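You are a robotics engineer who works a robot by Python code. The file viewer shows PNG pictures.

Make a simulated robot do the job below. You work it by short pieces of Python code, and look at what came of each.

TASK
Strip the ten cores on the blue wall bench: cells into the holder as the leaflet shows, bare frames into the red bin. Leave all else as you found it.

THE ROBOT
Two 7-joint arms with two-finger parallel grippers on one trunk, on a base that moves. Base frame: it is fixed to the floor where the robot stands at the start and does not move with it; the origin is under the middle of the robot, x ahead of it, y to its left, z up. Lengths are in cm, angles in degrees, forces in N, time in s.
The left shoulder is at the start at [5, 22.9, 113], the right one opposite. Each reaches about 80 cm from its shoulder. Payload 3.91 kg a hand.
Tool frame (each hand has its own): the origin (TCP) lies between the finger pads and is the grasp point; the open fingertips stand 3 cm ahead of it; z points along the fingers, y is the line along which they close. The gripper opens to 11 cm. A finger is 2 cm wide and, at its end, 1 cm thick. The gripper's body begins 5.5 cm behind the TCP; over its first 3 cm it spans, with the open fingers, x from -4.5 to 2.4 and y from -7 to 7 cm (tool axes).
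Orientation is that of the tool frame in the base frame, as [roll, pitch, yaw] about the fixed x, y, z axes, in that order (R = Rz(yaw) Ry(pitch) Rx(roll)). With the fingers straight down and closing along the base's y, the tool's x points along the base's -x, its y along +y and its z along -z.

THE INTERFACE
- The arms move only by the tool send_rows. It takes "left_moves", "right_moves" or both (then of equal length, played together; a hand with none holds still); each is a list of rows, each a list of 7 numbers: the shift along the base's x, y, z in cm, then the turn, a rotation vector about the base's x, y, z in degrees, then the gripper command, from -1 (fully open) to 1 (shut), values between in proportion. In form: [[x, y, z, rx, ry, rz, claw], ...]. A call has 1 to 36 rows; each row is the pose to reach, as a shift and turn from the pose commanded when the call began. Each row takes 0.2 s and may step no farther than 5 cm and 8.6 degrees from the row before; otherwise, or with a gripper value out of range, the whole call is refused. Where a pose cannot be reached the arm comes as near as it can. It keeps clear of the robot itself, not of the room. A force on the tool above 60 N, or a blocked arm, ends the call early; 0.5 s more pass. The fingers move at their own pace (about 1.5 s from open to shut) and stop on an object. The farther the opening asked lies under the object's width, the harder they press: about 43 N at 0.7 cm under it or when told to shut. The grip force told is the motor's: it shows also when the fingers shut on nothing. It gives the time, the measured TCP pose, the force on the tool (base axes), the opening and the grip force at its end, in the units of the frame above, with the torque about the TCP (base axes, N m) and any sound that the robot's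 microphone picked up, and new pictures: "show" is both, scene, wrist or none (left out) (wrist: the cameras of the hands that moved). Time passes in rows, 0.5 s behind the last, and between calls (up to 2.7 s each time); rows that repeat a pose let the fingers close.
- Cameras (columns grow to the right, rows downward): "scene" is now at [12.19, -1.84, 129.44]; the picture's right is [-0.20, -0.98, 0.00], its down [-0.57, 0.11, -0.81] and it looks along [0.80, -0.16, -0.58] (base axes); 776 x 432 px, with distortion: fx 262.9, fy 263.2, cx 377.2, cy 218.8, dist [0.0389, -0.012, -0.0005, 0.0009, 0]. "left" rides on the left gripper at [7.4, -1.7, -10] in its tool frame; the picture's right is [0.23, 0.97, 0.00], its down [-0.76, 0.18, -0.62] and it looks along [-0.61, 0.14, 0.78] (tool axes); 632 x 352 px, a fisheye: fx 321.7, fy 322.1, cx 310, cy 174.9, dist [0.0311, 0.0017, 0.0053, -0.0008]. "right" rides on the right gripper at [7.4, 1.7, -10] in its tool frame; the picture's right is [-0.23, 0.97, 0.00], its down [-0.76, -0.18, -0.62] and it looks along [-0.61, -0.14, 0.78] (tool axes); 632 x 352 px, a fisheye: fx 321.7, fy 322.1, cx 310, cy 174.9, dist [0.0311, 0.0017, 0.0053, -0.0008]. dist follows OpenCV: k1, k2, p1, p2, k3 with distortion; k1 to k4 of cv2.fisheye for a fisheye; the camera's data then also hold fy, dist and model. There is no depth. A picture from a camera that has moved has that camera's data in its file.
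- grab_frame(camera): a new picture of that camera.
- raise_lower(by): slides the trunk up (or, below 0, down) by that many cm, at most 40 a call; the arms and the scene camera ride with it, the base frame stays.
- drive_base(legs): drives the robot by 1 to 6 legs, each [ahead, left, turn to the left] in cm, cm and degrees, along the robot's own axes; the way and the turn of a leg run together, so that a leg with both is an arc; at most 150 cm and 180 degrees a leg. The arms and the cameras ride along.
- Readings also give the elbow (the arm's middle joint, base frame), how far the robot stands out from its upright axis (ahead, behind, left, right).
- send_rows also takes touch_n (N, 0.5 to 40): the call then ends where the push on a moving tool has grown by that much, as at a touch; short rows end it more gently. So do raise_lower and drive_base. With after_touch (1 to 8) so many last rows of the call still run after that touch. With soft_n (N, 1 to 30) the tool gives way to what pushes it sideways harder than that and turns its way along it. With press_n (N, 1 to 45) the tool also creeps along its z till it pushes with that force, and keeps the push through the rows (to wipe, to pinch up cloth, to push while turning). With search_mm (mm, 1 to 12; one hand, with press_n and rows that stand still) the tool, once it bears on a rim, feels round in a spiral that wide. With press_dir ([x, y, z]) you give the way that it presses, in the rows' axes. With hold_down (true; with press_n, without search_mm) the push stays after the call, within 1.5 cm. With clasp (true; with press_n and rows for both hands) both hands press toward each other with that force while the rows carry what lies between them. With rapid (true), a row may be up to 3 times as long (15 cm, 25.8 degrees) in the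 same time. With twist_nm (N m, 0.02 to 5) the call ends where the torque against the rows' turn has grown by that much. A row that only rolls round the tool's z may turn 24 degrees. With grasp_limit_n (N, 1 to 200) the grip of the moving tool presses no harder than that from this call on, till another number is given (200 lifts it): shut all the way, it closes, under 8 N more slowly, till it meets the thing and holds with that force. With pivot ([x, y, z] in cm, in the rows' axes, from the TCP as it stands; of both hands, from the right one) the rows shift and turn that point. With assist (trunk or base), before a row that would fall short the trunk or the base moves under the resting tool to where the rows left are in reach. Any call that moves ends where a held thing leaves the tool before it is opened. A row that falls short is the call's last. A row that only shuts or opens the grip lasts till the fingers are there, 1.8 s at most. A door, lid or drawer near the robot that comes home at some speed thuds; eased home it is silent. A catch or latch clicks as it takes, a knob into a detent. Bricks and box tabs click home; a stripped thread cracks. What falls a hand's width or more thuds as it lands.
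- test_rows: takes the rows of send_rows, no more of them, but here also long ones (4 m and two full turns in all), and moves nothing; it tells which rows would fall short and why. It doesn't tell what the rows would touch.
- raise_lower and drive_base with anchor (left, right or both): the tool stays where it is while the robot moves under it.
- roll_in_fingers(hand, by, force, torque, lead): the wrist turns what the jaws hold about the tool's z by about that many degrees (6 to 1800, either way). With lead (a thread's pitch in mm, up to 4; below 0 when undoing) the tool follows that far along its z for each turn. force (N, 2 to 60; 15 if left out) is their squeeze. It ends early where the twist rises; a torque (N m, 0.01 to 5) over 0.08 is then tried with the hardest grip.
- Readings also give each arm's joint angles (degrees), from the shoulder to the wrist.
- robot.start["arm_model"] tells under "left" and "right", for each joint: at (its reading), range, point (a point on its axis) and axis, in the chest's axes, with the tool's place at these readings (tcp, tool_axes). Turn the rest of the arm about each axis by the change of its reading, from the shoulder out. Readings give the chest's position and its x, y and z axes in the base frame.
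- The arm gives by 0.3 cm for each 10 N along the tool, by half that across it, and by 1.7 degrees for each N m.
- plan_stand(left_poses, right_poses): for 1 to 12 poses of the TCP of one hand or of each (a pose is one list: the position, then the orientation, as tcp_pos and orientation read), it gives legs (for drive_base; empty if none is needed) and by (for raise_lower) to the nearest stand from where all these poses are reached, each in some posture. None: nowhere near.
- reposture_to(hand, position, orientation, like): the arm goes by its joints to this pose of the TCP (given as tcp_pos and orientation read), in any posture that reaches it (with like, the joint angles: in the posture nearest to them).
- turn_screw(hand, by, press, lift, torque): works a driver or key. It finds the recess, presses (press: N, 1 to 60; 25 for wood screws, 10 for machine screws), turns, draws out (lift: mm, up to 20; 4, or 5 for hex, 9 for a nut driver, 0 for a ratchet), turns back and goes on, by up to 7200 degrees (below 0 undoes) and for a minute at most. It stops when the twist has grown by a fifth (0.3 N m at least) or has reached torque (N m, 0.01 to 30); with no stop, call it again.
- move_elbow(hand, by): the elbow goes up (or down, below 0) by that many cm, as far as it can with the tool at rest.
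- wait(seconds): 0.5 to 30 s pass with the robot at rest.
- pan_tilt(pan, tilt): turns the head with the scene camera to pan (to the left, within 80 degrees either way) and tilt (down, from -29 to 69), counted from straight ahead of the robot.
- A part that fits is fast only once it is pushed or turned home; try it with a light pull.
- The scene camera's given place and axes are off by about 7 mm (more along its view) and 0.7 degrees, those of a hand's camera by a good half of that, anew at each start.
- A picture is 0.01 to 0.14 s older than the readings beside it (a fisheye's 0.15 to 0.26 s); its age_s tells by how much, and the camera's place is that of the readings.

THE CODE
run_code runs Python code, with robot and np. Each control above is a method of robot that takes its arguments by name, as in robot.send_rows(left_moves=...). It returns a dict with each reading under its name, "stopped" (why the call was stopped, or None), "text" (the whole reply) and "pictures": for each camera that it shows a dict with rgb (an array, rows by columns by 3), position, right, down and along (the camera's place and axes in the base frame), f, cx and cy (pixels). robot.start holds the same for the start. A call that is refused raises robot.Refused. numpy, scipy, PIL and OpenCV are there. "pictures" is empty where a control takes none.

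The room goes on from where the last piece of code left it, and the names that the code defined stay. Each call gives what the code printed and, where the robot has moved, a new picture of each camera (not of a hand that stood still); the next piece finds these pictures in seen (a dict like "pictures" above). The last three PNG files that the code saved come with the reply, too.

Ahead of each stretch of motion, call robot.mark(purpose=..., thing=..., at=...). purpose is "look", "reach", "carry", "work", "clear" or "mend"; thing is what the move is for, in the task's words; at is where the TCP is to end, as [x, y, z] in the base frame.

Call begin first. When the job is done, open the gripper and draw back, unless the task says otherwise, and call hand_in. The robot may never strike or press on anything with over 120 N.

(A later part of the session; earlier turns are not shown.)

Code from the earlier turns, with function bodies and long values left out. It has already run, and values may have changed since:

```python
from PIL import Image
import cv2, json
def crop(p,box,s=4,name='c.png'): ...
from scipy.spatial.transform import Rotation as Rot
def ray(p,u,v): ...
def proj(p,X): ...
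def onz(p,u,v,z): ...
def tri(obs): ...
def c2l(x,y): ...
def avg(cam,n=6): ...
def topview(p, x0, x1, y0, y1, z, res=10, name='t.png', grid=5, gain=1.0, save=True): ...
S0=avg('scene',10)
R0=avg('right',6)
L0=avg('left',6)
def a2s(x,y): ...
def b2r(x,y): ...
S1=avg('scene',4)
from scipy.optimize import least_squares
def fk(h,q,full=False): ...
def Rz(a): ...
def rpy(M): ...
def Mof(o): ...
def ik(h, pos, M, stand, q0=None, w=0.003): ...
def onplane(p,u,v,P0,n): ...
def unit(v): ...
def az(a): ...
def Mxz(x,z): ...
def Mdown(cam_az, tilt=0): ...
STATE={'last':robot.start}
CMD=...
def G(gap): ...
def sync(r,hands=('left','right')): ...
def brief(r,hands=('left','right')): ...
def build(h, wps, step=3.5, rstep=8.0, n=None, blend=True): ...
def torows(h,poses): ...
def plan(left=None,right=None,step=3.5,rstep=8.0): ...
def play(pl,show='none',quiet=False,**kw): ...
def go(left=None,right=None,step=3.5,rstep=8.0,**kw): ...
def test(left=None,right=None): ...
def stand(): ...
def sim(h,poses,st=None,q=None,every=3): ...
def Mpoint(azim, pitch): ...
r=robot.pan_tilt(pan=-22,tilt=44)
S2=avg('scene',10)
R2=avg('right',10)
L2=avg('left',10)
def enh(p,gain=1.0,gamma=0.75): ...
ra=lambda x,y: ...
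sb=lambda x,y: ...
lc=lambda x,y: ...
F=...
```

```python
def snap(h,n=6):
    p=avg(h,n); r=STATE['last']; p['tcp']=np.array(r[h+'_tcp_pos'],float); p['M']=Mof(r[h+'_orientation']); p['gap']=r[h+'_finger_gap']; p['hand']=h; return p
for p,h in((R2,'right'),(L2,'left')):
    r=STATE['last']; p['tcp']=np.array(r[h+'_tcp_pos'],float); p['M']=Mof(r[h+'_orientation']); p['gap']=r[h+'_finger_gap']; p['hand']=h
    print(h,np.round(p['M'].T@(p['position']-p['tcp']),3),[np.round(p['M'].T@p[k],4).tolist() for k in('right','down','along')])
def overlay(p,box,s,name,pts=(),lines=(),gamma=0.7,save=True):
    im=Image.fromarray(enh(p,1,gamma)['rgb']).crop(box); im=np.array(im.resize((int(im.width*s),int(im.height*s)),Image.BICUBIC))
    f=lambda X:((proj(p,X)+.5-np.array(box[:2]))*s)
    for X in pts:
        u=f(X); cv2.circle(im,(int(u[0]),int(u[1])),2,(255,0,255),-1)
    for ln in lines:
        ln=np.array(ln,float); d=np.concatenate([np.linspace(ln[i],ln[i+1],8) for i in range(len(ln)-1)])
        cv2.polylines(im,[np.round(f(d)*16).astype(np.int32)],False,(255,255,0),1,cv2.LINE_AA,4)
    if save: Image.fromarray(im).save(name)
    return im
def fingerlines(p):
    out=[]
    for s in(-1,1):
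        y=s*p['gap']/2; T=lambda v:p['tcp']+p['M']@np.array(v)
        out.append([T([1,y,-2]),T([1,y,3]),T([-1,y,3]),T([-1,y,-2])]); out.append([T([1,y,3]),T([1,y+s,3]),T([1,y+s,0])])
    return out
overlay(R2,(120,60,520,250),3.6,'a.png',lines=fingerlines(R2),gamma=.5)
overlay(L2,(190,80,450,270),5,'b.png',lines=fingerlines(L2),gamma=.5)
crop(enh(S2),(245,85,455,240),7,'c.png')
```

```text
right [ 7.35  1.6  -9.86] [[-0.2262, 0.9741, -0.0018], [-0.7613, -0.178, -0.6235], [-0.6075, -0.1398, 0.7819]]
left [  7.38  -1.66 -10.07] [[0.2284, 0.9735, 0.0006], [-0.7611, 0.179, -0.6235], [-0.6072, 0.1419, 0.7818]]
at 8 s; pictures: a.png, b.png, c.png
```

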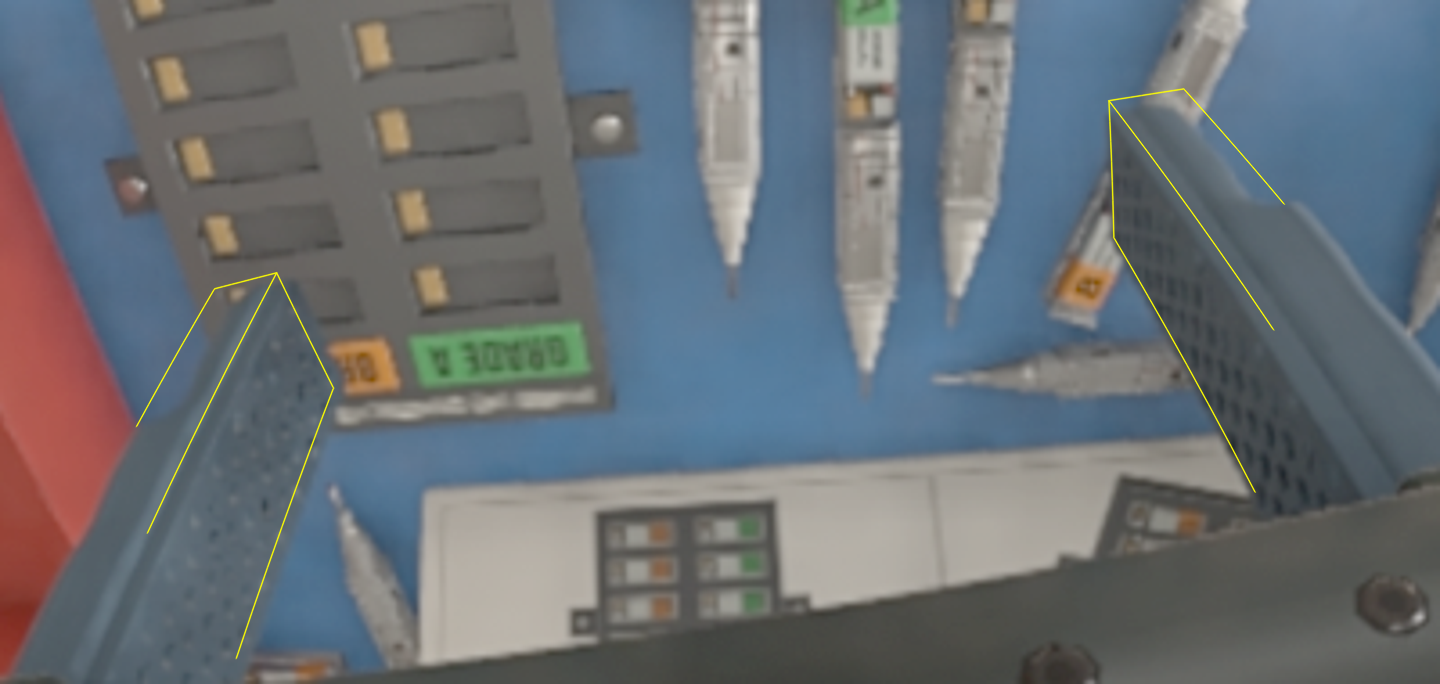

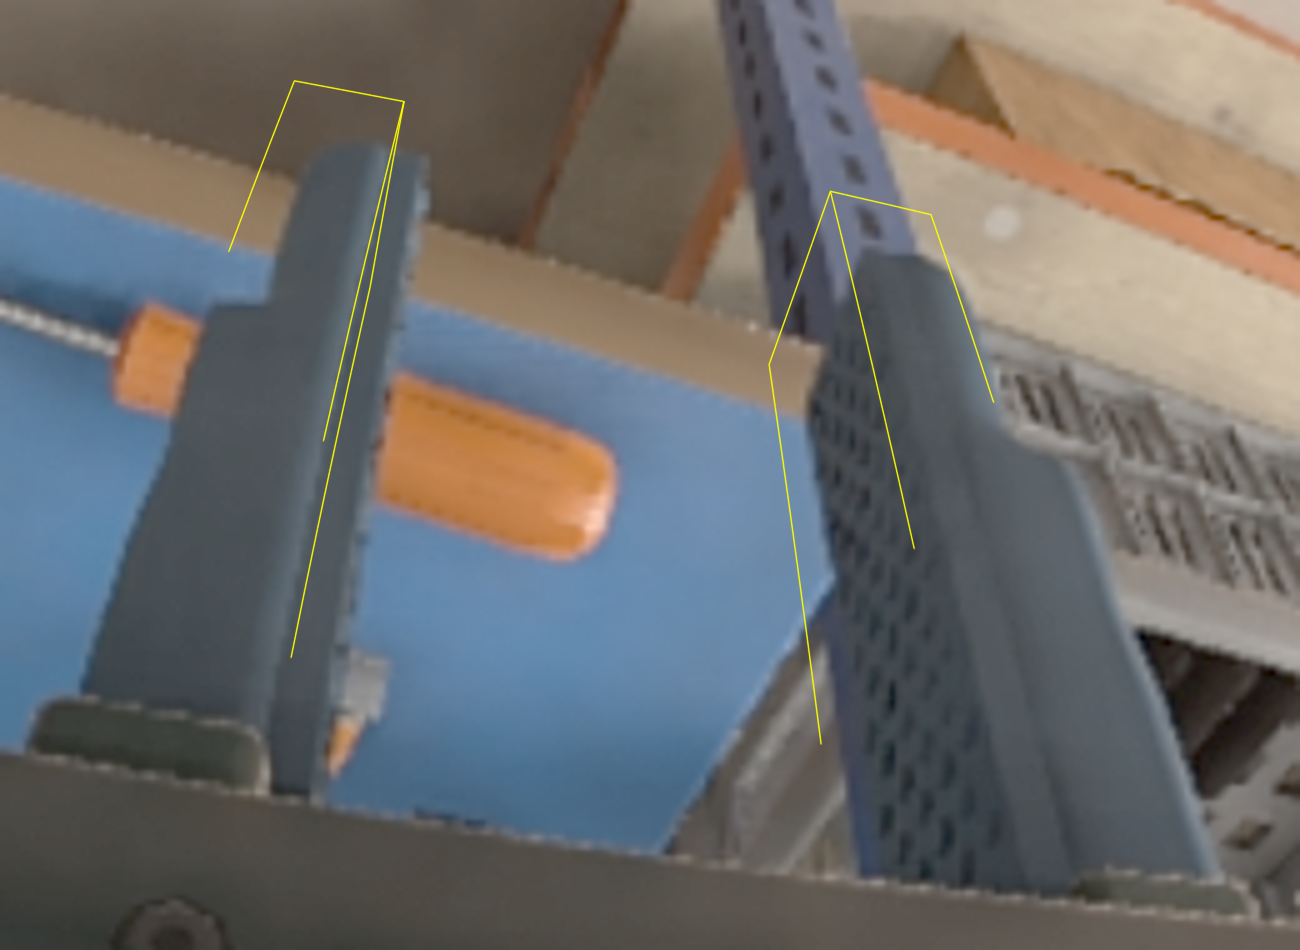

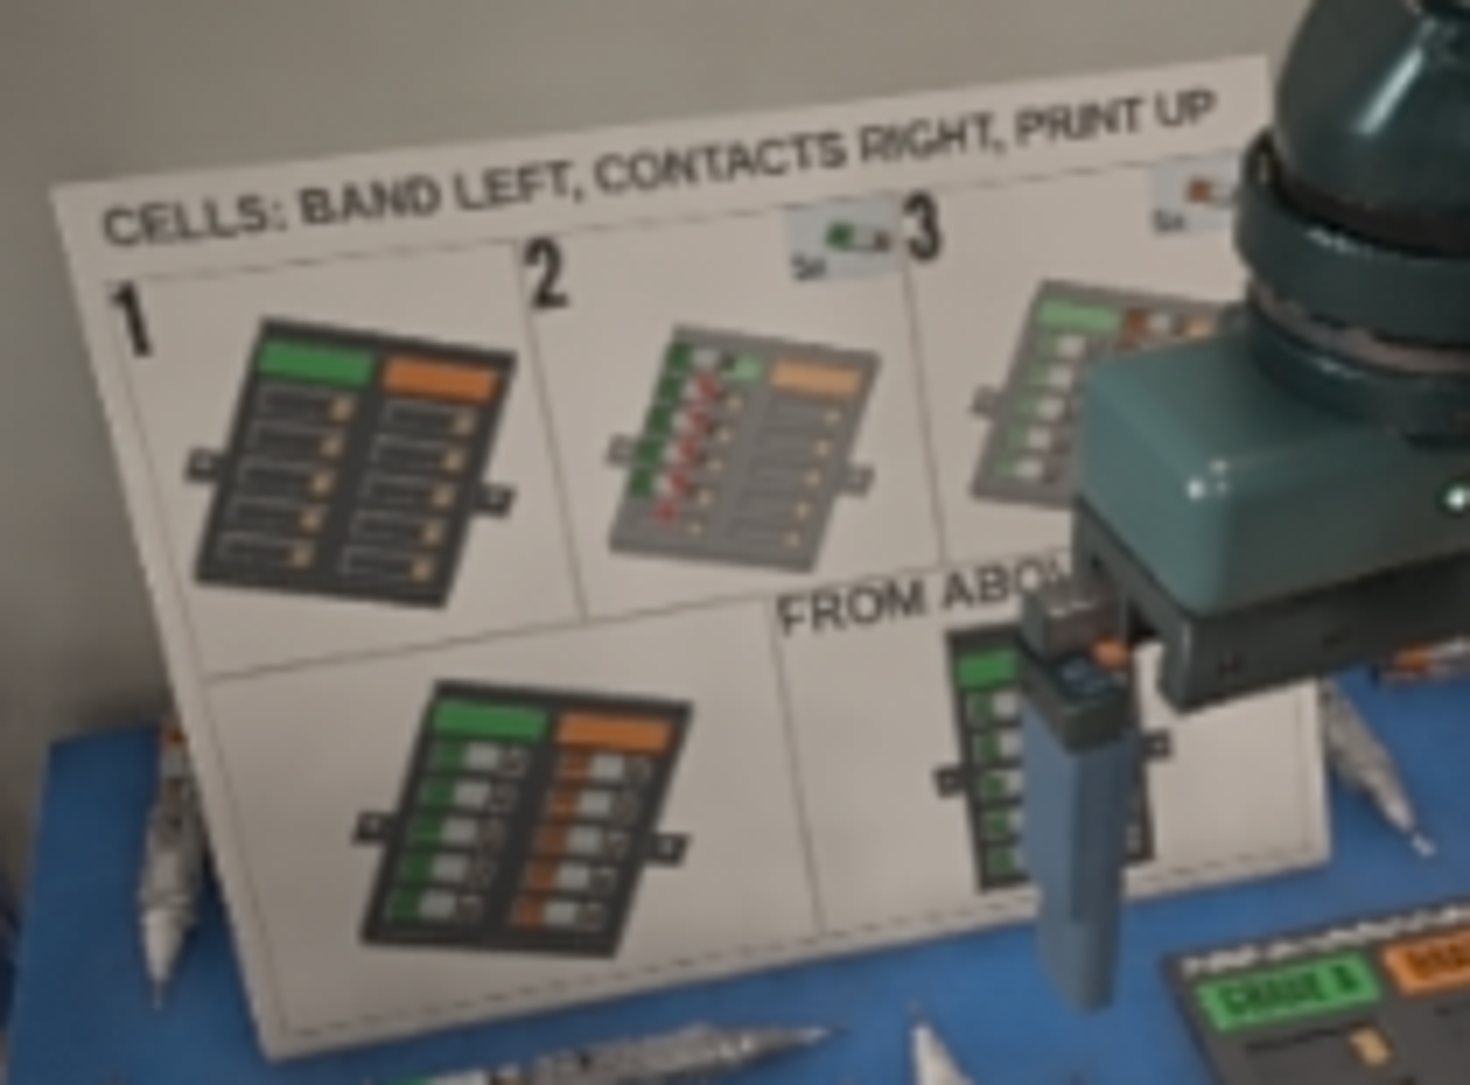

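```python
robot.mark(purpose='reach',thing='green cell of the first core',at=[67.0,-18.2,88.6])
r=go(right=[([67.2,-18.3,97],Mdown(169),G(3.0))])
R3=snap('right',8)
def camtcp(p):
    s=1 if p['hand']=='right' else -1
    A=np.array([[-0.2280*s,0.9737,0],[-0.7620,-0.1784*s,-0.6225],[-0.6061,-0.1419*s,0.7825]])
    B=np.array([p['right'],p['down'],p['along']]); M=Rot.from_matrix(B.T@A).as_matrix()
    return np.array(p['position'])-M@np.array([7.4,1.7*s,-10]),M
for p in(R2,R3,L2): t,M=camtcp(p); print(t,rpy(M),p['tcp'],rpy(p['M']))
overlay(R3,(150,0,510,230),4,'a.png',lines=fingerlines(R3),gamma=.7)
```

```text
!! off by right 0.42
t 10.1 stopped: None | base [27.75, -4.72, -0.4] chest z 120.29
  right [67.62, -18.31, 97.04] [179.8, -0.1, 169.0] F [-0.3, 0.3, 0.2] T [0.01, -0.01, 0.01] gap 2.95 gf 0.1 q [73.9, 40.9, -79.6, 115.0, -100.9, 94.5, -96.6] el [56.53, -46.4, 114.0]
  >> right joints allow a turn about the tool's z of: [270.0, -70.0]
[ 63.06 -27.13 110.44] [-179.98    0.09  179.8 ] [ 62.99 -27.06 110.57] [-179.9    0.   179.7]
[ 67.53 -18.42  96.9 ] [179.75  -0.11 168.85] [ 67.62 -18.31  97.04] [179.8  -0.1 169. ]
[54.99  4.35 97.29] [-179.98    0.08  179.83] [54.96  4.31 97.21] [180.    0.  179.8]
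at 10 s; pictures: scene, right, a.png
```

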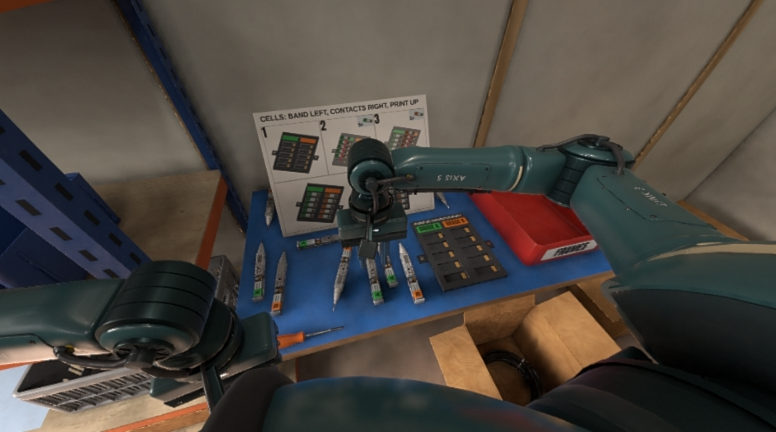

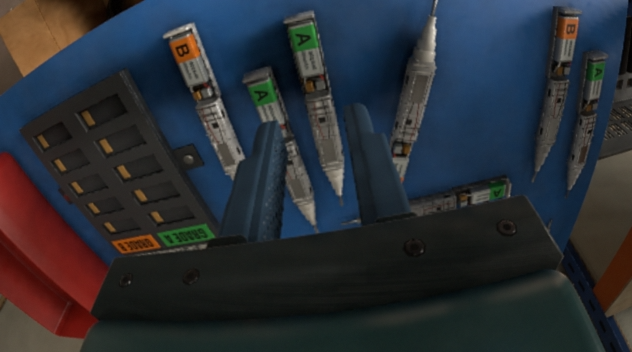

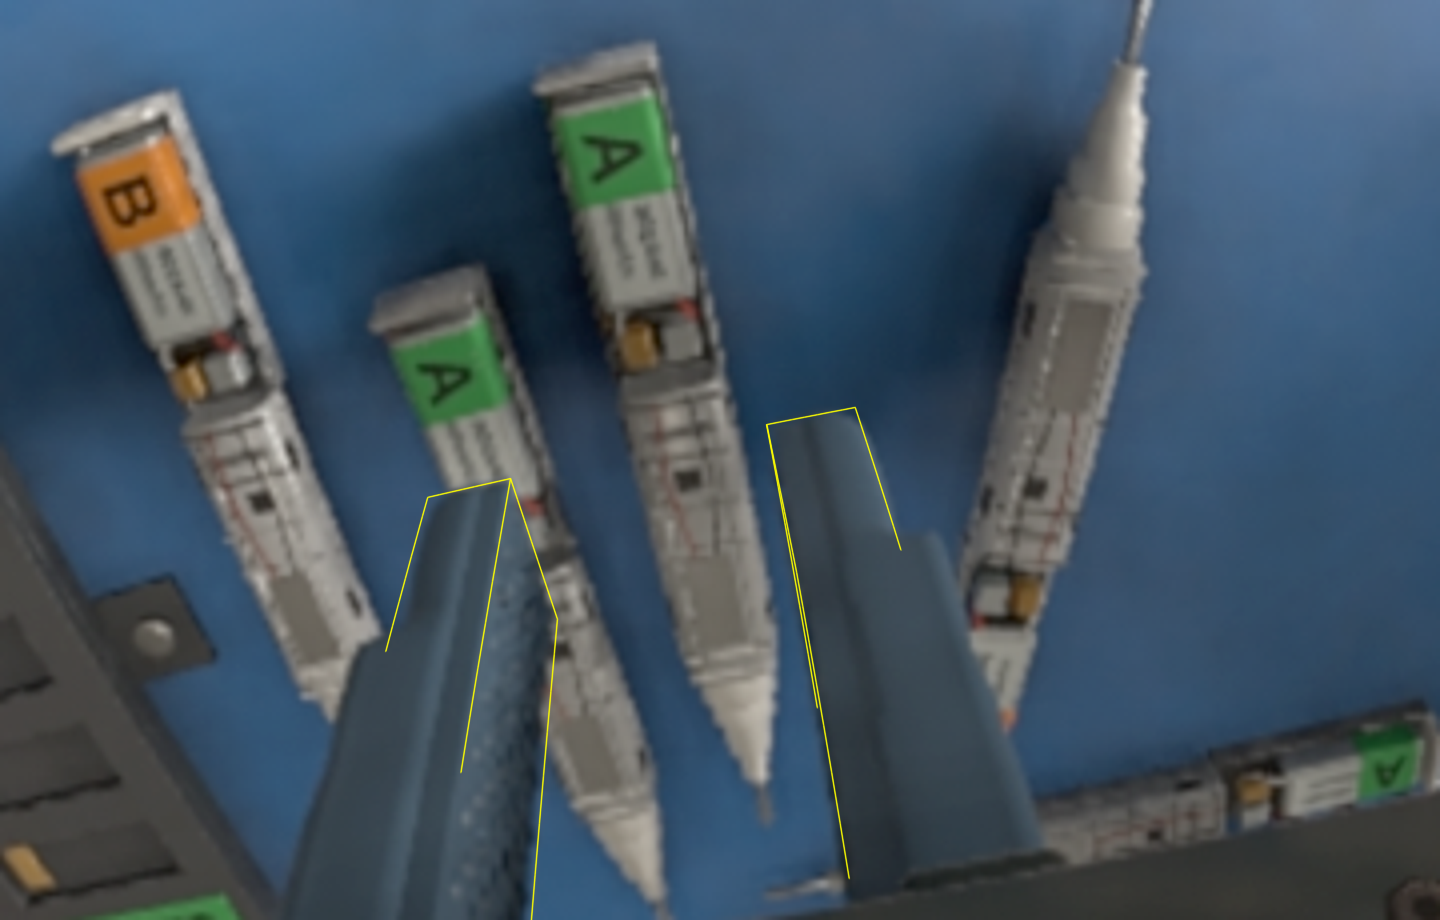

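```python
CAL={'right':np.zeros(6),'left':np.zeros(6),'scene':np.zeros(6)}
for p in(S0,S1,S2): p['hand']='scene'
R0['hand']='right';L0['hand']='left'
def cam(p,cal=None,extra=None):
    c=CAL[p['hand']] if cal is None else cal
    B=np.array([p['right'],p['down'],p['along']]).T; B=Rot.from_matrix(B).as_matrix()
    q=dict(p); q['position']=np.array(p['position'])+B@c[:3]
    B2=B@Rot.from_rotvec(np.radians(c[3:6])).as_matrix()
    if extra is not None:
        q['position']=q['position']+extra[:3]; B2=Rot.from_rotvec(np.radians(extra[3:6])).as_matrix()@B2
    q['right'],q['down'],q['along']=B2.T
    return q
def rect(p,c,yaw,w,h,res=20):
    # patch on a level plane; columns along yaw, rows to its right
    a=(np.arange(int(round(w*res)))+.5)/res-w/2; b=(np.arange(int(round(h*res)))+.5)/res-h/2
    X=np.array(c,float)+a[None,:,None]*az(yaw)+b[:,None,None]*az(yaw-90)
    uv=proj(p,X).astype(np.float32)
    return cv2.remap(p['rgb'],uv[...,0],uv[...,1],cv2.INTER_CUBIC)
def nrm(im,s=0):
    im=im.astype(np.float32)
    if s: im=cv2.GaussianBlur(im,(0,0),s)
    return im
def match(tmpl,p,c,yaw,rng=1.2,res=20,s=1.0):
    h,w=tmpl.shape[:2]; im=rect(p,c,yaw,w/res+2*rng,h/res+2*rng,res)
    m=cv2.matchTemplate(nrm(im,s),nrm(tmpl,s),cv2.TM_CCOEFF_NORMED); _,v,_,(i,j)=cv2.minMaxLoc(m)
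    di=dj=0
    if 0<i<m.shape[1]-1: di=.5*(m[j,i-1]-m[j,i+1])/(m[j,i-1]-2*m[j,i]+m[j,i+1])
    if 0<j<m.shape[0]-1: dj=.5*(m[j-1,i]-m[j+1,i])/(m[j-1,i]-2*m[j,i]+m[j+1,i])
    return np.array(c,float)+az(yaw)*((i+di)-(m.shape[1]-1)/2)/res+az(yaw-90)*((j+dj)-(m.shape[0]-1)/2)/res, v
# features seeded in R2
seed={'A6':((1203,146),86.2,1.4),'A7':((1042,272),86.2,1.4),'B8':((856,83),86.2,1.4),'screw':((714,430),85.3,1.8),'GA':((580,713),85.9,2.0)}
for i,uv in enumerate([(397,214),(422,326),(447,433),(471,534),(493,627)]): seed['pa%d'%i]=(uv,85.3,1.5)
for i,uv in enumerate([(136,263),(169,368),(200,469),(231,564)]): seed['pb%d'%i]=(uv,85.3,1.5)
PT={k:onz(R2,*ra(*uv)[1:],z) for k,(uv,z,s) in seed.items()}; SZ={k:v[2] for k,v in seed.items()}
PT['B3']=onz(R2,546,60,86.2);PT['A2']=onz(R2,561,90,86.2);SZ['B3']=SZ['A2']=1.4
VIEWS={'R2':R2,'R3':R3,'L2':L2,'S2':S2}
def getobs(k,vs,ref='R2',rng=1.2):
    t=rect(cam(VIEWS[ref]),PT[k],-7,SZ[k],SZ[k]); out=[(ref,k,proj(cam(VIEWS[ref]),PT[k]),1)]
    for v in vs:
        p=cam(VIEWS[v]); X,sc=match(t,p,PT[k],-7,rng); out.append((v,k,proj(p,X),sc))
    return out
OBS=[]
for k in PT:
    o=getobs(k,['R3','S2']+(['L2'] if k in('A6','A7') else [])); OBS+=o
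    print(k,PT[k],[(v,np.round(uv,1).tolist(),round(s,2)) for v,_,uv,s in o[1:]])
```

```text
A6 [ 65.35 -18.15  86.2 ] [('R3', [302.7, 38.2], 0.92), ('S2', [377.3, 293.2], 0.86), ('L2', [56.0, 146.1], 0.94)]
A7 [ 67.81 -22.52  86.2 ] [('R3', [261.5, 94.1], 0.95), ('S2', [391.5, 276.6], 0.8), ('L2', [30.0, 159.8], 0.93)]
B8 [ 62.28 -25.94  86.2 ] [('R3', [181.8, 49.5], 0.95), ('S2', [417.8, 292.6], 0.84)]
screw [ 70.55 -31.6   85.3 ] [('R3', [188.6, 159.0], 0.97), ('S2', [421.7, 256.7], 0.93)]
GA [ 78.07 -37.78  85.9 ] [('R3', [184.8, 235.2], 0.97), ('S2', [428.6, 226.3], 0.83)]
pa0 [ 62.67 -37.72  85.3 ] [('R3', [87.7, 118.1], 0.97), ('S2', [464.0, 274.3], 0.94)]
pa1 [ 65.71 -38.15  85.3 ] [('R3', [105.4, 145.5], 0.98), ('S2', [457.6, 263.4], 0.94)]
pa2 [ 68.79 -38.58  85.3 ] [('R3', [122.9, 171.0], 0.98), ('S2', [451.5, 252.9], 0.96)]
pa3 [ 71.88 -39.03  85.3 ] [('R3', [140.2, 195.0], 0.97), ('S2', [445.8, 243.1], 0.95)]
pa4 [ 74.93 -39.5   85.3 ] [('R3', [156.1, 216.4], 0.97), ('S2', [440.7, 234.1], 0.96)]
pb0 [ 61.64 -45.07  85.3 ] [('R3', [42.6, 141.3], 0.98), ('S2', [494.3, 267.1], 0.96)]
pb1 [ 64.7  -45.46  85.3 ] [('R3', [59.7, 164.7], 0.98), ('S2', [486.7, 256.6], 0.95)]
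pb2 [ 67.78 -45.93  85.3 ] [('R3', [76.5, 187.2], 0.97), ('S2', [479.7, 246.4], 0.96)]
pb3 [ 70.87 -46.39  85.3 ] [('R3', [93.4, 207.9], 0.98), ('S2', [473.1, 236.9], 0.94)]
B3 [71.1   1.52 86.2 ] [('R3', [568.9, 28.9], 0.92), ('S2', [276.0, 304.2], 0.88)]
A2 [75.77  4.9  86.2 ] [('R3', [598.1, 71.4], 0.89), ('S2', [256.6, 290.8], 0.92)]
at 10 s; pictures: none, as the robot has not moved
```

```python
def tiles(items,name,s=14,r=12,gamma=.5):
    ims=[]
    for p,(u,v) in items:
        u0,v0=int(round(u))-r,int(round(v))-r
        im=np.array(Image.fromarray(enh(p,1,gamma)['rgb']).crop((u0,v0,u0+2*r+1,v0+2*r+1)).resize(((2*r+1)*s,)*2,Image.BICUBIC))
        c=(int((u-u0+.5)*s),int((v-v0+.5)*s)); cv2.circle(im,c,2,(255,0,255),-1)
        for k in range(-10,11,2):
            cv2.line(im,(c[0]+k*s,0),(c[0]+k*s,6 if k else 16),(255,255,0),1); cv2.line(im,(0,c[1]+k*s),(6 if k else 16,c[1]+k*s),(255,255,0),1)
        ims.append(im)
    while len(ims)%4: ims.append(np.zeros_like(ims[0]))
    Image.fromarray(np.vstack([np.hstack(ims[i:i+4]) for i in range(0,len(ims),4)])).save(name)
def toolpt(p,v):
    t,M=camtcp(p); return t+M@np.array(v,float)
L0['gap']=10.99;R0['gap']=11.0
it=[];keys=[]
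for nm,p in(('R2',R2),('R3',R3),('L2',L2),('L0',L0)):
    for sy in(-1,1):
        for sx in(1,-1):
            v=[sx,sy*p['gap']/2,3]; uv=proj(p,toolpt(p,v))
            if p['hand']=='left': uv=uv+[6,11]
            it.append((p,uv)); keys.append((nm,v,uv))
tiles(it,'a.png')
for k in keys: print(k)
```

```text
('R2', [1, -5.5, 3], array([196.54, 135.36]))
('R2', [-1, -5.5, 3], array([212.18, 167.05]))
('R2', [1, 5.5, 3], array([425.26,  87.76]))
('R2', [-1, 5.5, 3], array([426.85, 125.49]))
('R3', [1, -1.475, 3], array([274.29, 116.84]))
('R3', [-1, -1.475, 3], array([286.01, 151.88]))
('R3', [1, 1.475, 3], array([337.84, 103.5 ]))
('R3', [-1, 1.475, 3], array([345.42, 140.35]))
('L2', [1, -1.99, 3], array([276.82, 112.32]))
('L2', [-1, -1.99, 3], array([270.03, 149.39]))
('L2', [1, 1.99, 3], array([362.36, 130.26]))
('L2', [-1, 1.99, 3], array([350.01, 164.92]))
('L0', [1, -5.495, 3], array([200.82,  98.8 ]))
('L0', [-1, -5.495, 3], array([199.22, 136.52]))
('L0', [1, 5.495, 3], array([429.36, 146.35]))
('L0', [-1, 5.495, 3], array([413.71, 178.05]))
at 10 s; pictures: a.png
```

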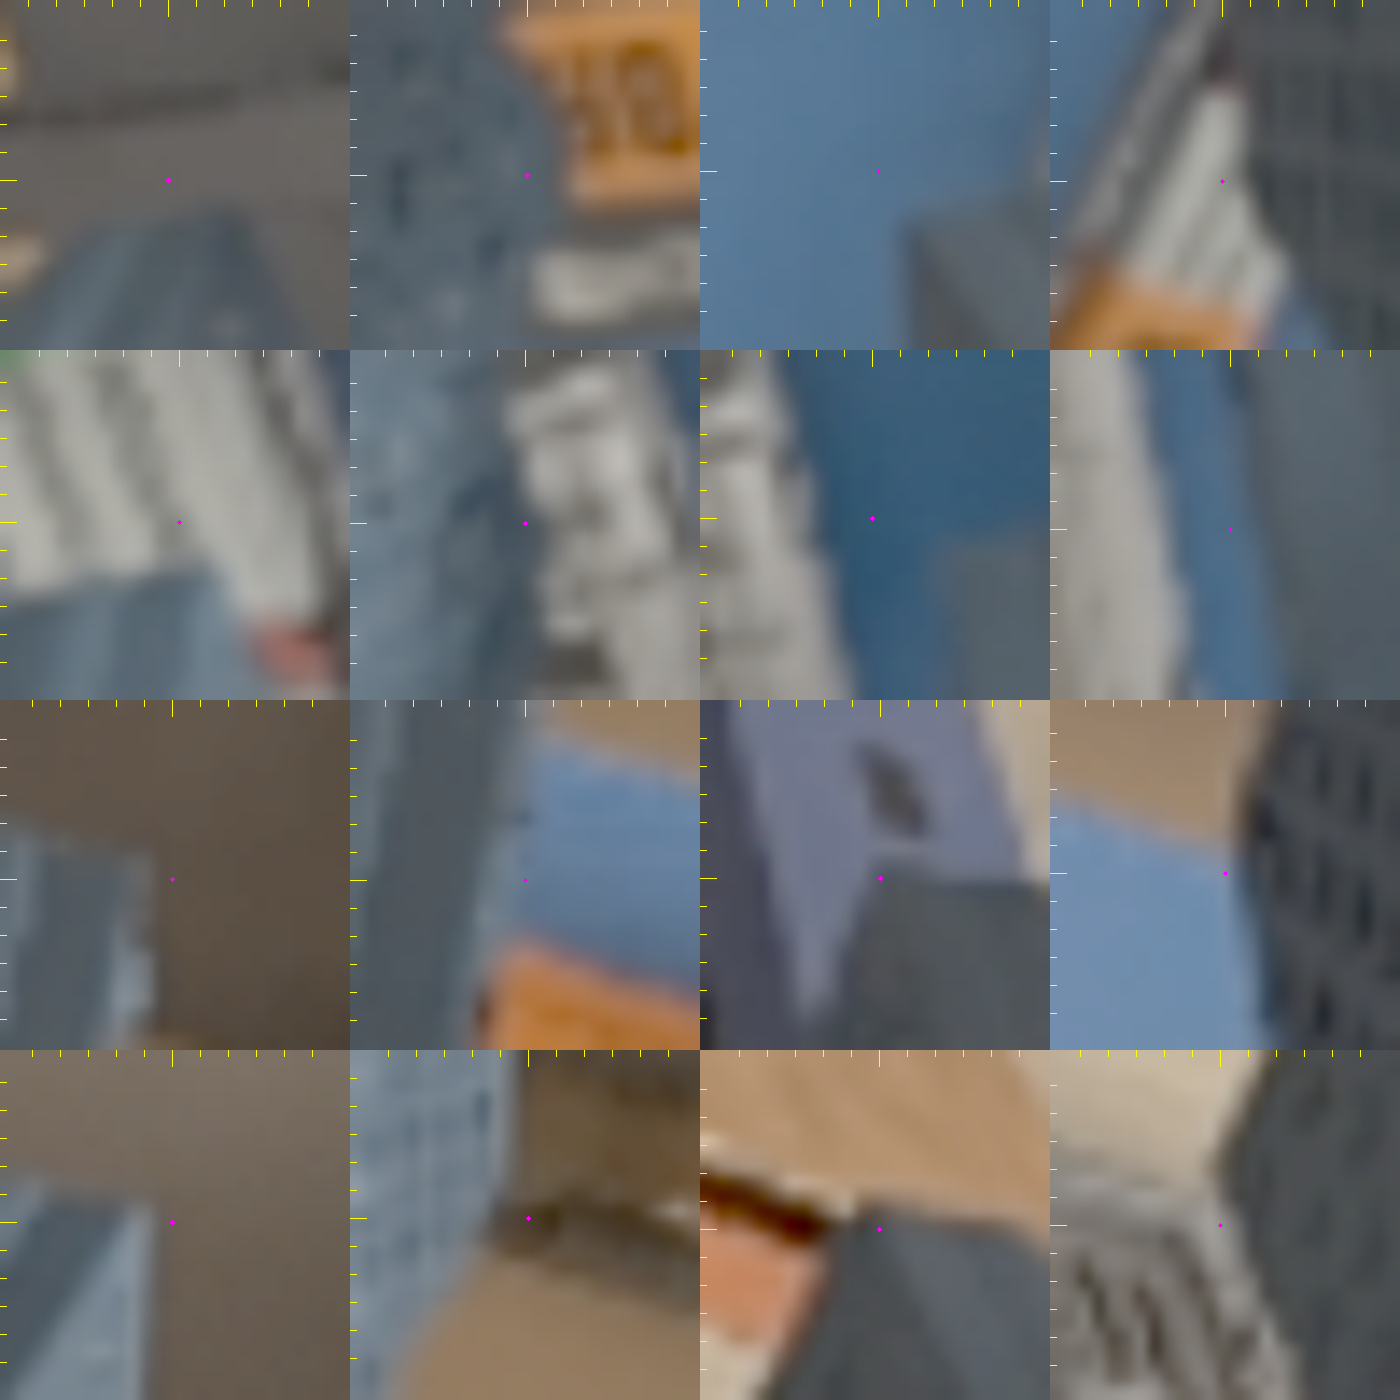

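```python
off={0:(4.8,2.0),1:(3.2,-0.5),2:(1.7,3.1),3:(2,.5),4:(2.8,2.9),6:(4.1,1.6),8:(-1.4,-2.1),10:(-.6,-1.1),11:(.2,-2.7),12:(-1.4,-1.4),13:(-1.6,-2),14:(-1.4,-1.5),15:(-.6,-4)}
VIEWS['L0']=L0
FO=[(keys[i][0],keys[i][1],keys[i][2]+np.array(o)) for i,o in off.items()]
OBS=[o for o in OBS if not(o[0]=='R3' and o[1] in())]
# hand-picked extra points for the left camera
for k in('red6','red7','red8','tip6','tip7','tip8'):
    PT[k]=tri(F[k])[0]
    OBS+=[('R2',k,np.array(F[k][0][1:]),1),('L2',k,np.array(F[k][1][1:]),1)]
r3=lambda x,y:np.array([150+x/4-.5,y/4-.5])
OBS+=[('R3','red6',r3(686,309),1),('R3','red7',r3(533,508),1),('R3','red8',r3(224,342),1),('R3','tip6',r3(768,826),1)]
def BA(verbose=True,sp=0.05,sr=0.06):
    ks=sorted({o[1] for o in OBS}); vs=sorted({o[0] for o in OBS}); hs=['right','left','scene']
    x0=np.r_[np.concatenate([CAL[h] for h in hs]),0.95,np.zeros(6*len(vs)),np.concatenate([PT[k] for k in ks])]
    byv={v:[o for o in OBS if o[0]==v] for v in vs}; ki={k:i for i,k in enumerate(ks)}
    def f(x,det=False):
        cal={h:x[6*i:6*i+6] for i,h in enumerate(hs)}; ex=x[19:19+6*len(vs)].reshape(-1,6); X=x[19+6*len(vs):].reshape(-1,3); res=[];d={}
        for j,v in enumerate(vs):
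            p=cam(VIEWS[v],cal[VIEWS[v]['hand']],ex[j]); e=proj(p,X[[ki[o[1]] for o in byv[v]]])-np.array([o[2] for o in byv[v]])
            res.append((e/0.4).ravel()); d[v]=np.sqrt((e**2).mean())
        fe=[]
        for v,t,uv in FO:
            p=VIEWS[v]; e=proj(cam(p,cal[p['hand']]),toolpt(p,[t[0]*x[18],t[1],t[2]]))-uv; res.append(e/0.8); fe.append(e)
        for h in hs: s=1 if h=='scene' else .55; res.append(cal[h]/np.array([.5,.5,.8,.6,.6,.6])/s)
        res.append((ex/np.array([sp]*3+[sr]*3)).ravel()); res.append([(x[18]-.97)/.05])
        return (cal,ex,X,d,fe) if det else np.concatenate(res)
    s=least_squares(f,x0,loss='soft_l1',f_scale=2); cal,ex,X,d,fe=f(s.x,True)
    for h in hs: CAL[h]=cal[h].copy()
    for k in ks: PT[k]=X[ki[k]].copy()
    if verbose:
        print(CAL,s.x[18]); print({k:round(v,2) for k,v in d.items()}); print(dict(zip(vs,np.round(ex,2).tolist()))); print(np.round(fe,1).tolist())
        cov=np.linalg.inv(s.jac.T@s.jac); print('sd',np.sqrt(np.diag(cov))[:12])
BA()
for k in PT: print(k,PT[k])
```

```text
{'right': array([-0.14,  0.01, -0.16,  0.14, -0.01, -0.1 ]), 'left': array([-0.31, -0.33,  0.06,  0.43,  0.15,  0.52]), 'scene': array([-0.03, -0.01, -0.45, -0.31, -0.21,  0.66])} 0.9549235105878188
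{'L2': np.float64(0.19), 'R2': np.float64(0.13), 'R3': np.float64(0.1), 'S2': np.float64(0.08)}
{'L2': [-0.06, 0.0, -0.04, 0.02, 0.03, -0.02], 'R2': [-0.01, 0.05, -0.03, 0.03, 0.03, -0.05], 'R3': [0.09, -0.05, 0.08, -0.04, -0.05, 0.06], 'S2': [-0.0, 0.0, 0.0, 0.01, 0.0, -0.0]}
[[-0.5, -0.6], [0.0, 0.3], [0.2, -0.4], [-0.3, 0.0], [1.1, -1.0], [-0.9, 0.7], [0.5, 1.5], [0.0, -0.3], [-0.5, -0.4], [-0.5, 1.0], [-0.2, -0.1], [0.3, -0.8], [0.1, 0.0]]
sd [0.06 0.06 0.06 0.22 0.2  0.15 0.06 0.08 0.05 0.29 0.2  0.15]
A6 [ 65.25 -18.1   85.85]
A7 [ 67.74 -22.52  85.81]
B8 [ 62.14 -26.    85.69]
screw [ 70.55 -31.76  84.82]
GA [ 77.98 -37.93  85.68]
pa0 [ 62.49 -37.88  85.12]
pa1 [ 65.53 -38.3   85.14]
pa2 [ 68.59 -38.72  85.16]
pa3 [ 71.71 -39.16  85.17]
pa4 [ 74.77 -39.62  85.18]
pb0 [ 61.45 -45.27  85.13]
pb1 [ 64.51 -45.67  85.13]
pb2 [ 67.6  -46.1   85.18]
pb3 [ 70.72 -46.57  85.15]
B3 [70.97  1.66 85.97]
A2 [75.65  5.   86.  ]
red6 [ 68.34 -18.1   85.69]
red7 [ 70.86 -22.4   85.66]
red8 [ 65.27 -25.95  85.68]
tip6 [ 80.93 -21.36  85.22]
tip7 [ 83.66 -25.01  85.13]
tip8 [ 77.87 -29.06  85.16]
at 10 s; pictures: none, as the robot has not moved
```

```python
def rectview(p,c,yaw,w,h,res=60,gamma=.7,grid=True):
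    im=rect(cam(enh(p,1,gamma)),c,yaw,w,h,res).copy()
    if grid:
        for a in np.arange(-int(w/2),int(w/2)+1):
            u=int((a+w/2)*res); cv2.line(im,(u,0),(u,8),(255,255,0),1); cv2.putText(im,'%d'%a,(u-5,22),0,.4,(255,255,0),1)
            for b in np.arange(-int(h/2),int(h/2)+1): cv2.circle(im,(u,int((b+h/2)*res)),1,(255,0,255),-1)
    return im
def save(im,name): Image.fromarray(im).save(name)
c=PT['A6'].copy(); c[2]=85.8
c6=c+az(-11.3)*6.5
save(np.vstack([rectview(p,c6,-11.3,20,4.5,70) for p in(R3,R2,L2)]),'a.png')
save(np.vstack([rectview(R3,[71,1.66,85.8]+az(-11)*2,-11,10,5,120),rectview(R3,PT['B8']+az(-11)*2,-11,10,4,120)]),'b.png')
```

```text
at 10 s; pictures: a.png, b.png
```

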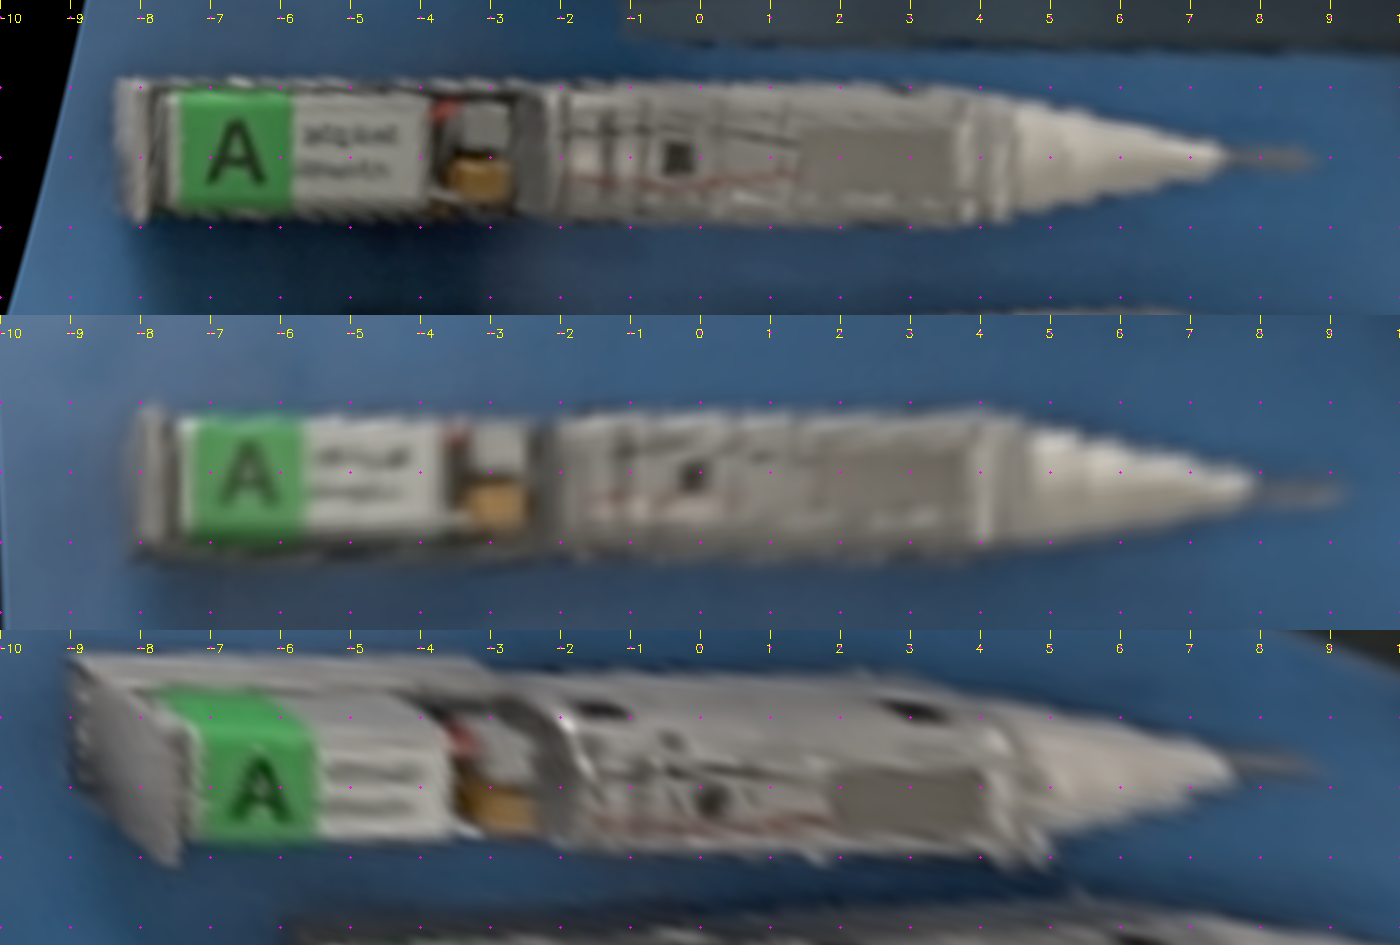

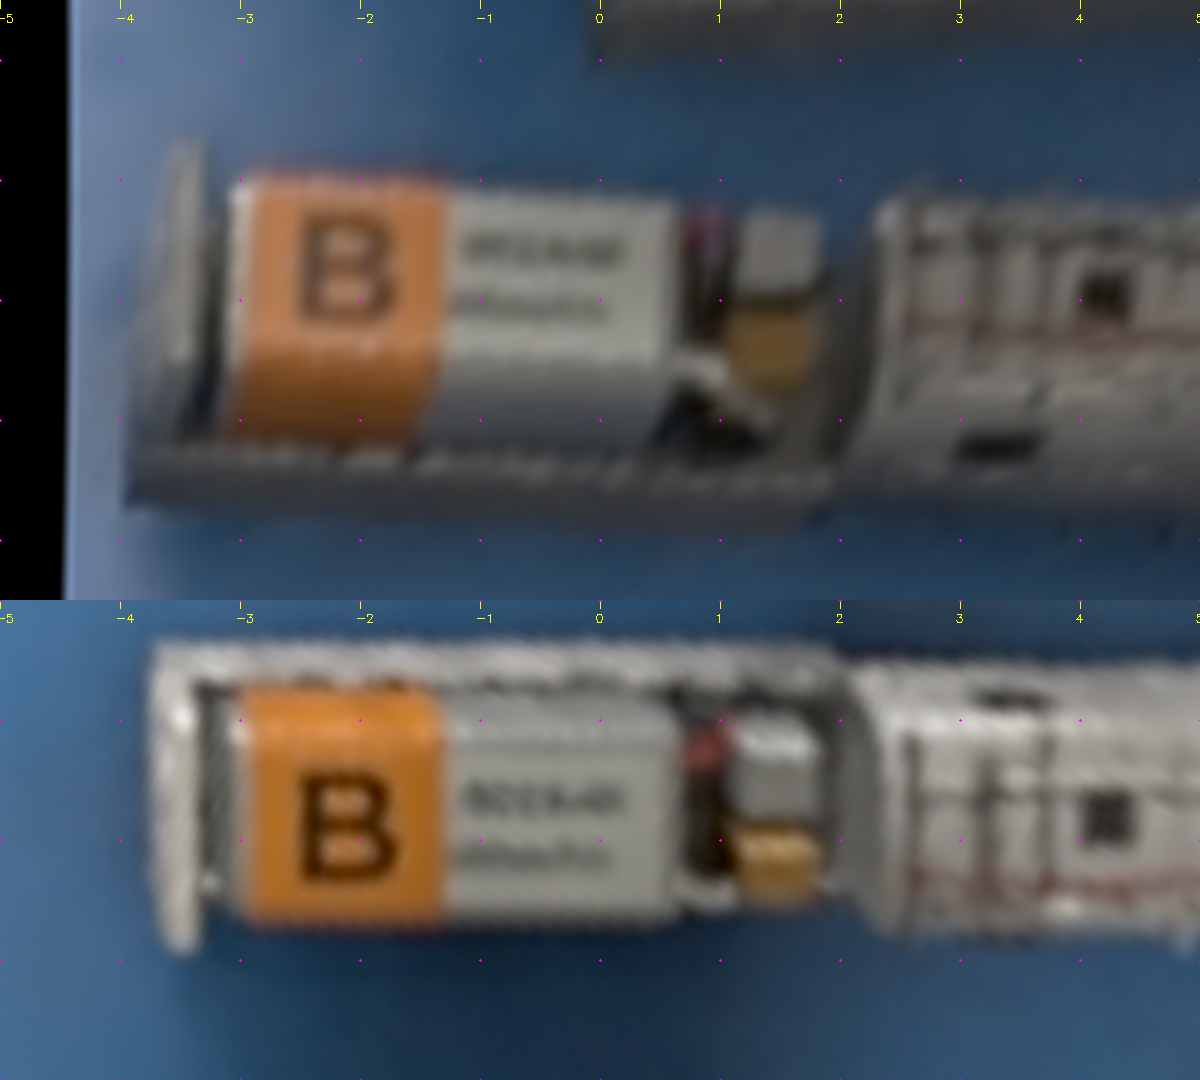

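```python
g6=c6+az(-11.3)*(-5.5)+az(78.7)*0.1
t,M=camtcp(R3); d=CMD['right']['p']-t; print(g6,d)
r=go(right=[([g6[0]+d[0],g6[1]+d[1],90.5],Mdown(168.8),G(2.95))],step=3)
R4=snap('right',8); t,M=camtcp(R4); print(t,rpy(M),CMD['right']['p'])
overlay(cam(R4),(130,0,490,240),4,'a.png',lines=fingerlines(dict(R4,tcp=t,M=M)),gamma=.7)
save(rectview(R4,g6,-11.3,10,5,130),'b.png')
```

```text
[ 66.25 -18.2   85.8 ] [-0.33  0.12  0.1 ]
t 11.1 stopped: None | base [27.75, -4.72, -0.4] chest z 120.29
  right [65.99, -17.94, 90.44] [179.8, -0.1, 169.0] F [-1.0, 0.7, 0.3] T [-0.01, 0.0, 0.01] gap 2.95 gf 0.2 q [67.1, 40.7, -84.4, 114.9, -109.4, 88.3, -95.6] el [55.83, -46.32, 110.85]
  >> right joints allow a turn about the tool's z of: [280.0, -80.0]
[ 65.98 -17.92  90.52] [179.59  -0.09 168.97] [ 65.91 -18.08  90.5 ]
at 11 s; pictures: scene, right, a.png, b.png
```

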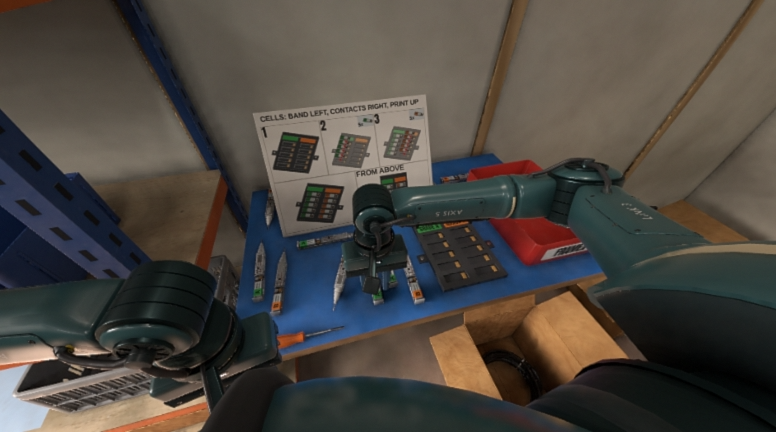

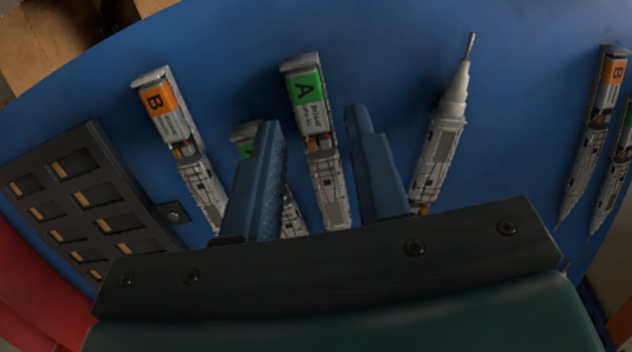

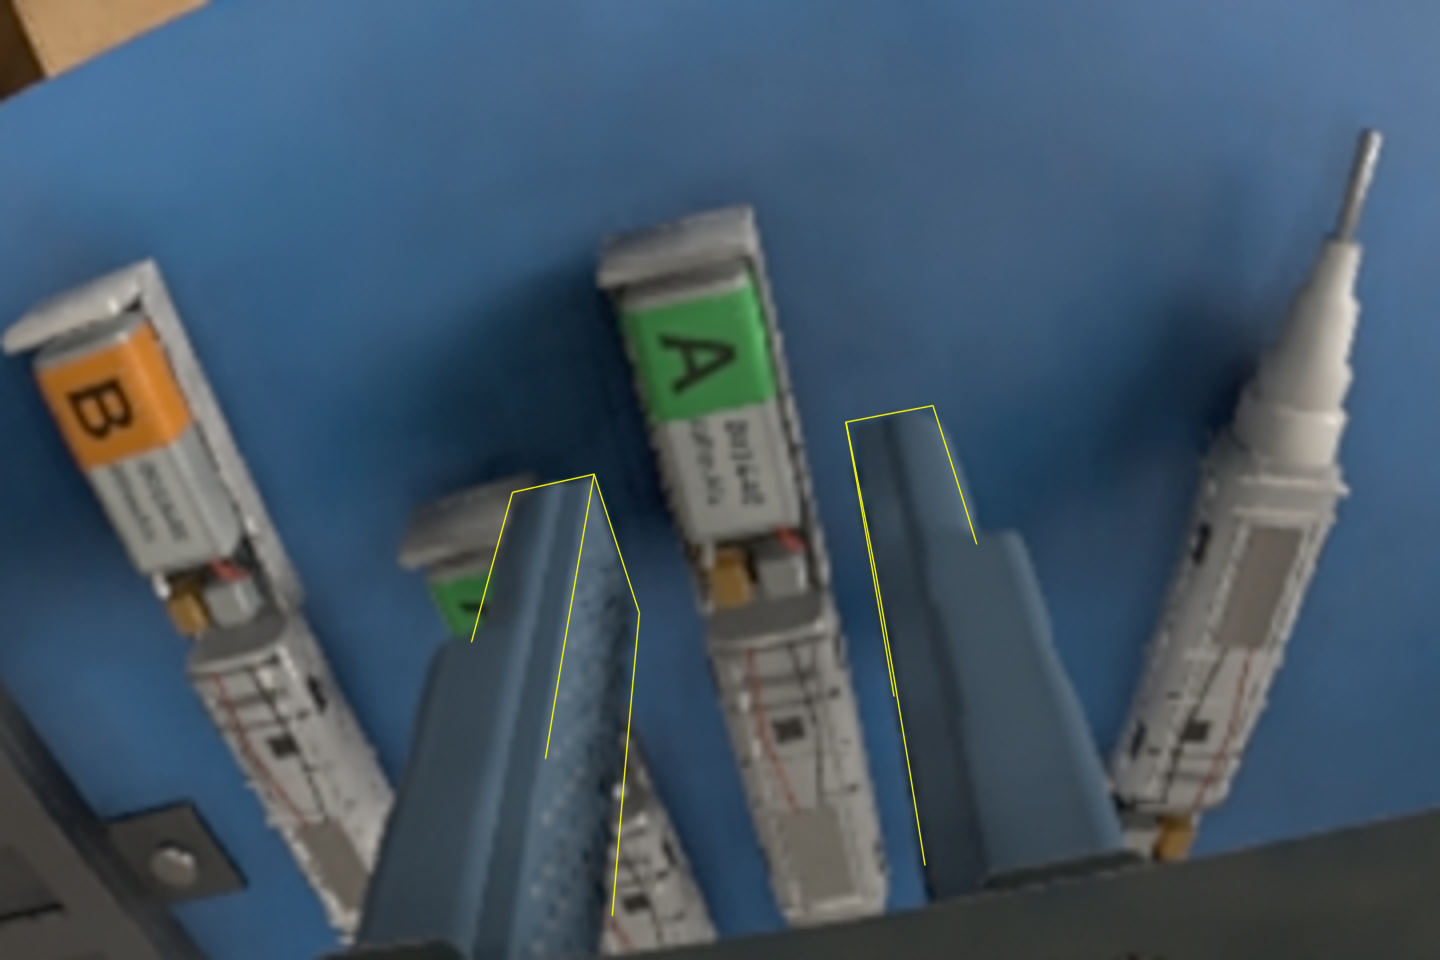

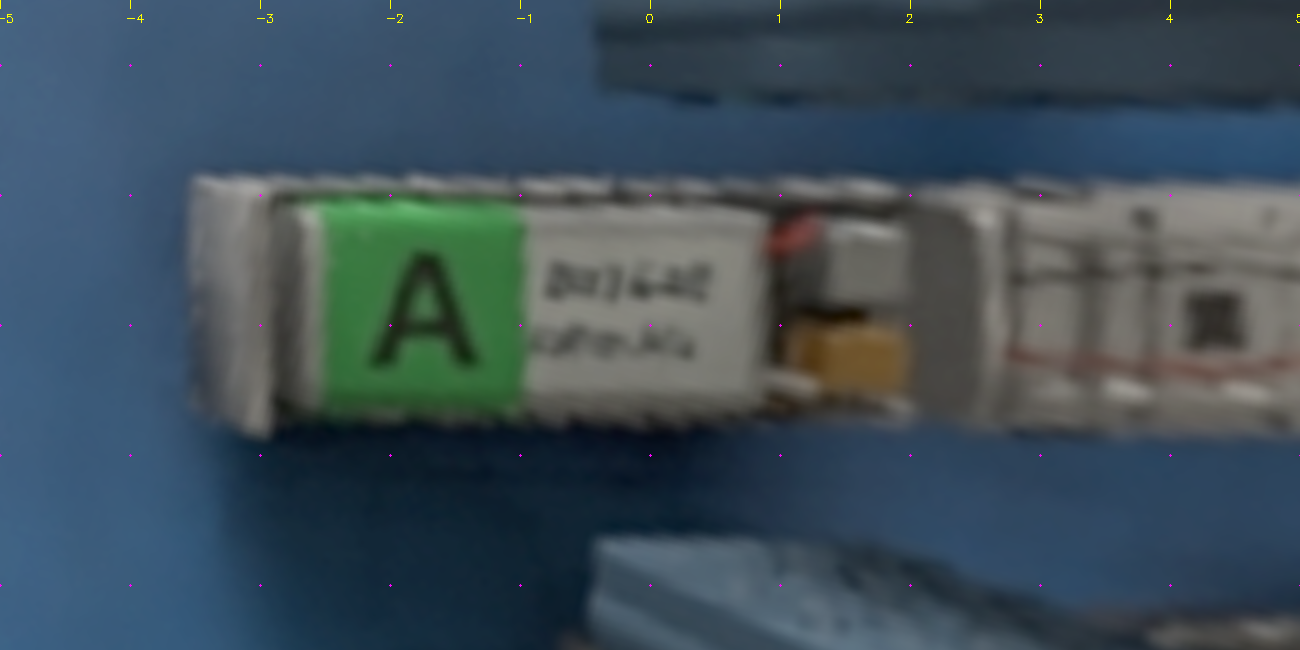

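```python
R4b=snap('right',8)
g=robot.grab_frame(camera='right'); print(g['text'],g['taken'],R4['age_s'],R4b['age_s'])
print(R4['position'],R4b['position'],seen['right']['position'])
sn=dict(seen['right'],hand='right')
save(np.vstack([rectview(p,g6,-11.3,12,3,110) for p in(R4,R4b,sn,R3)]),'b.png')
print(np.abs(R4['rgb'].astype(float)-R4b['rgb']).mean())
```

```text
taken  0.261 0.261
[ 59.04 -14.91 100.54] [ 59.04 -14.91 100.54] [ 59.04 -14.91 100.54]
1.6253461234177216
at 11 s; pictures: b.png
```

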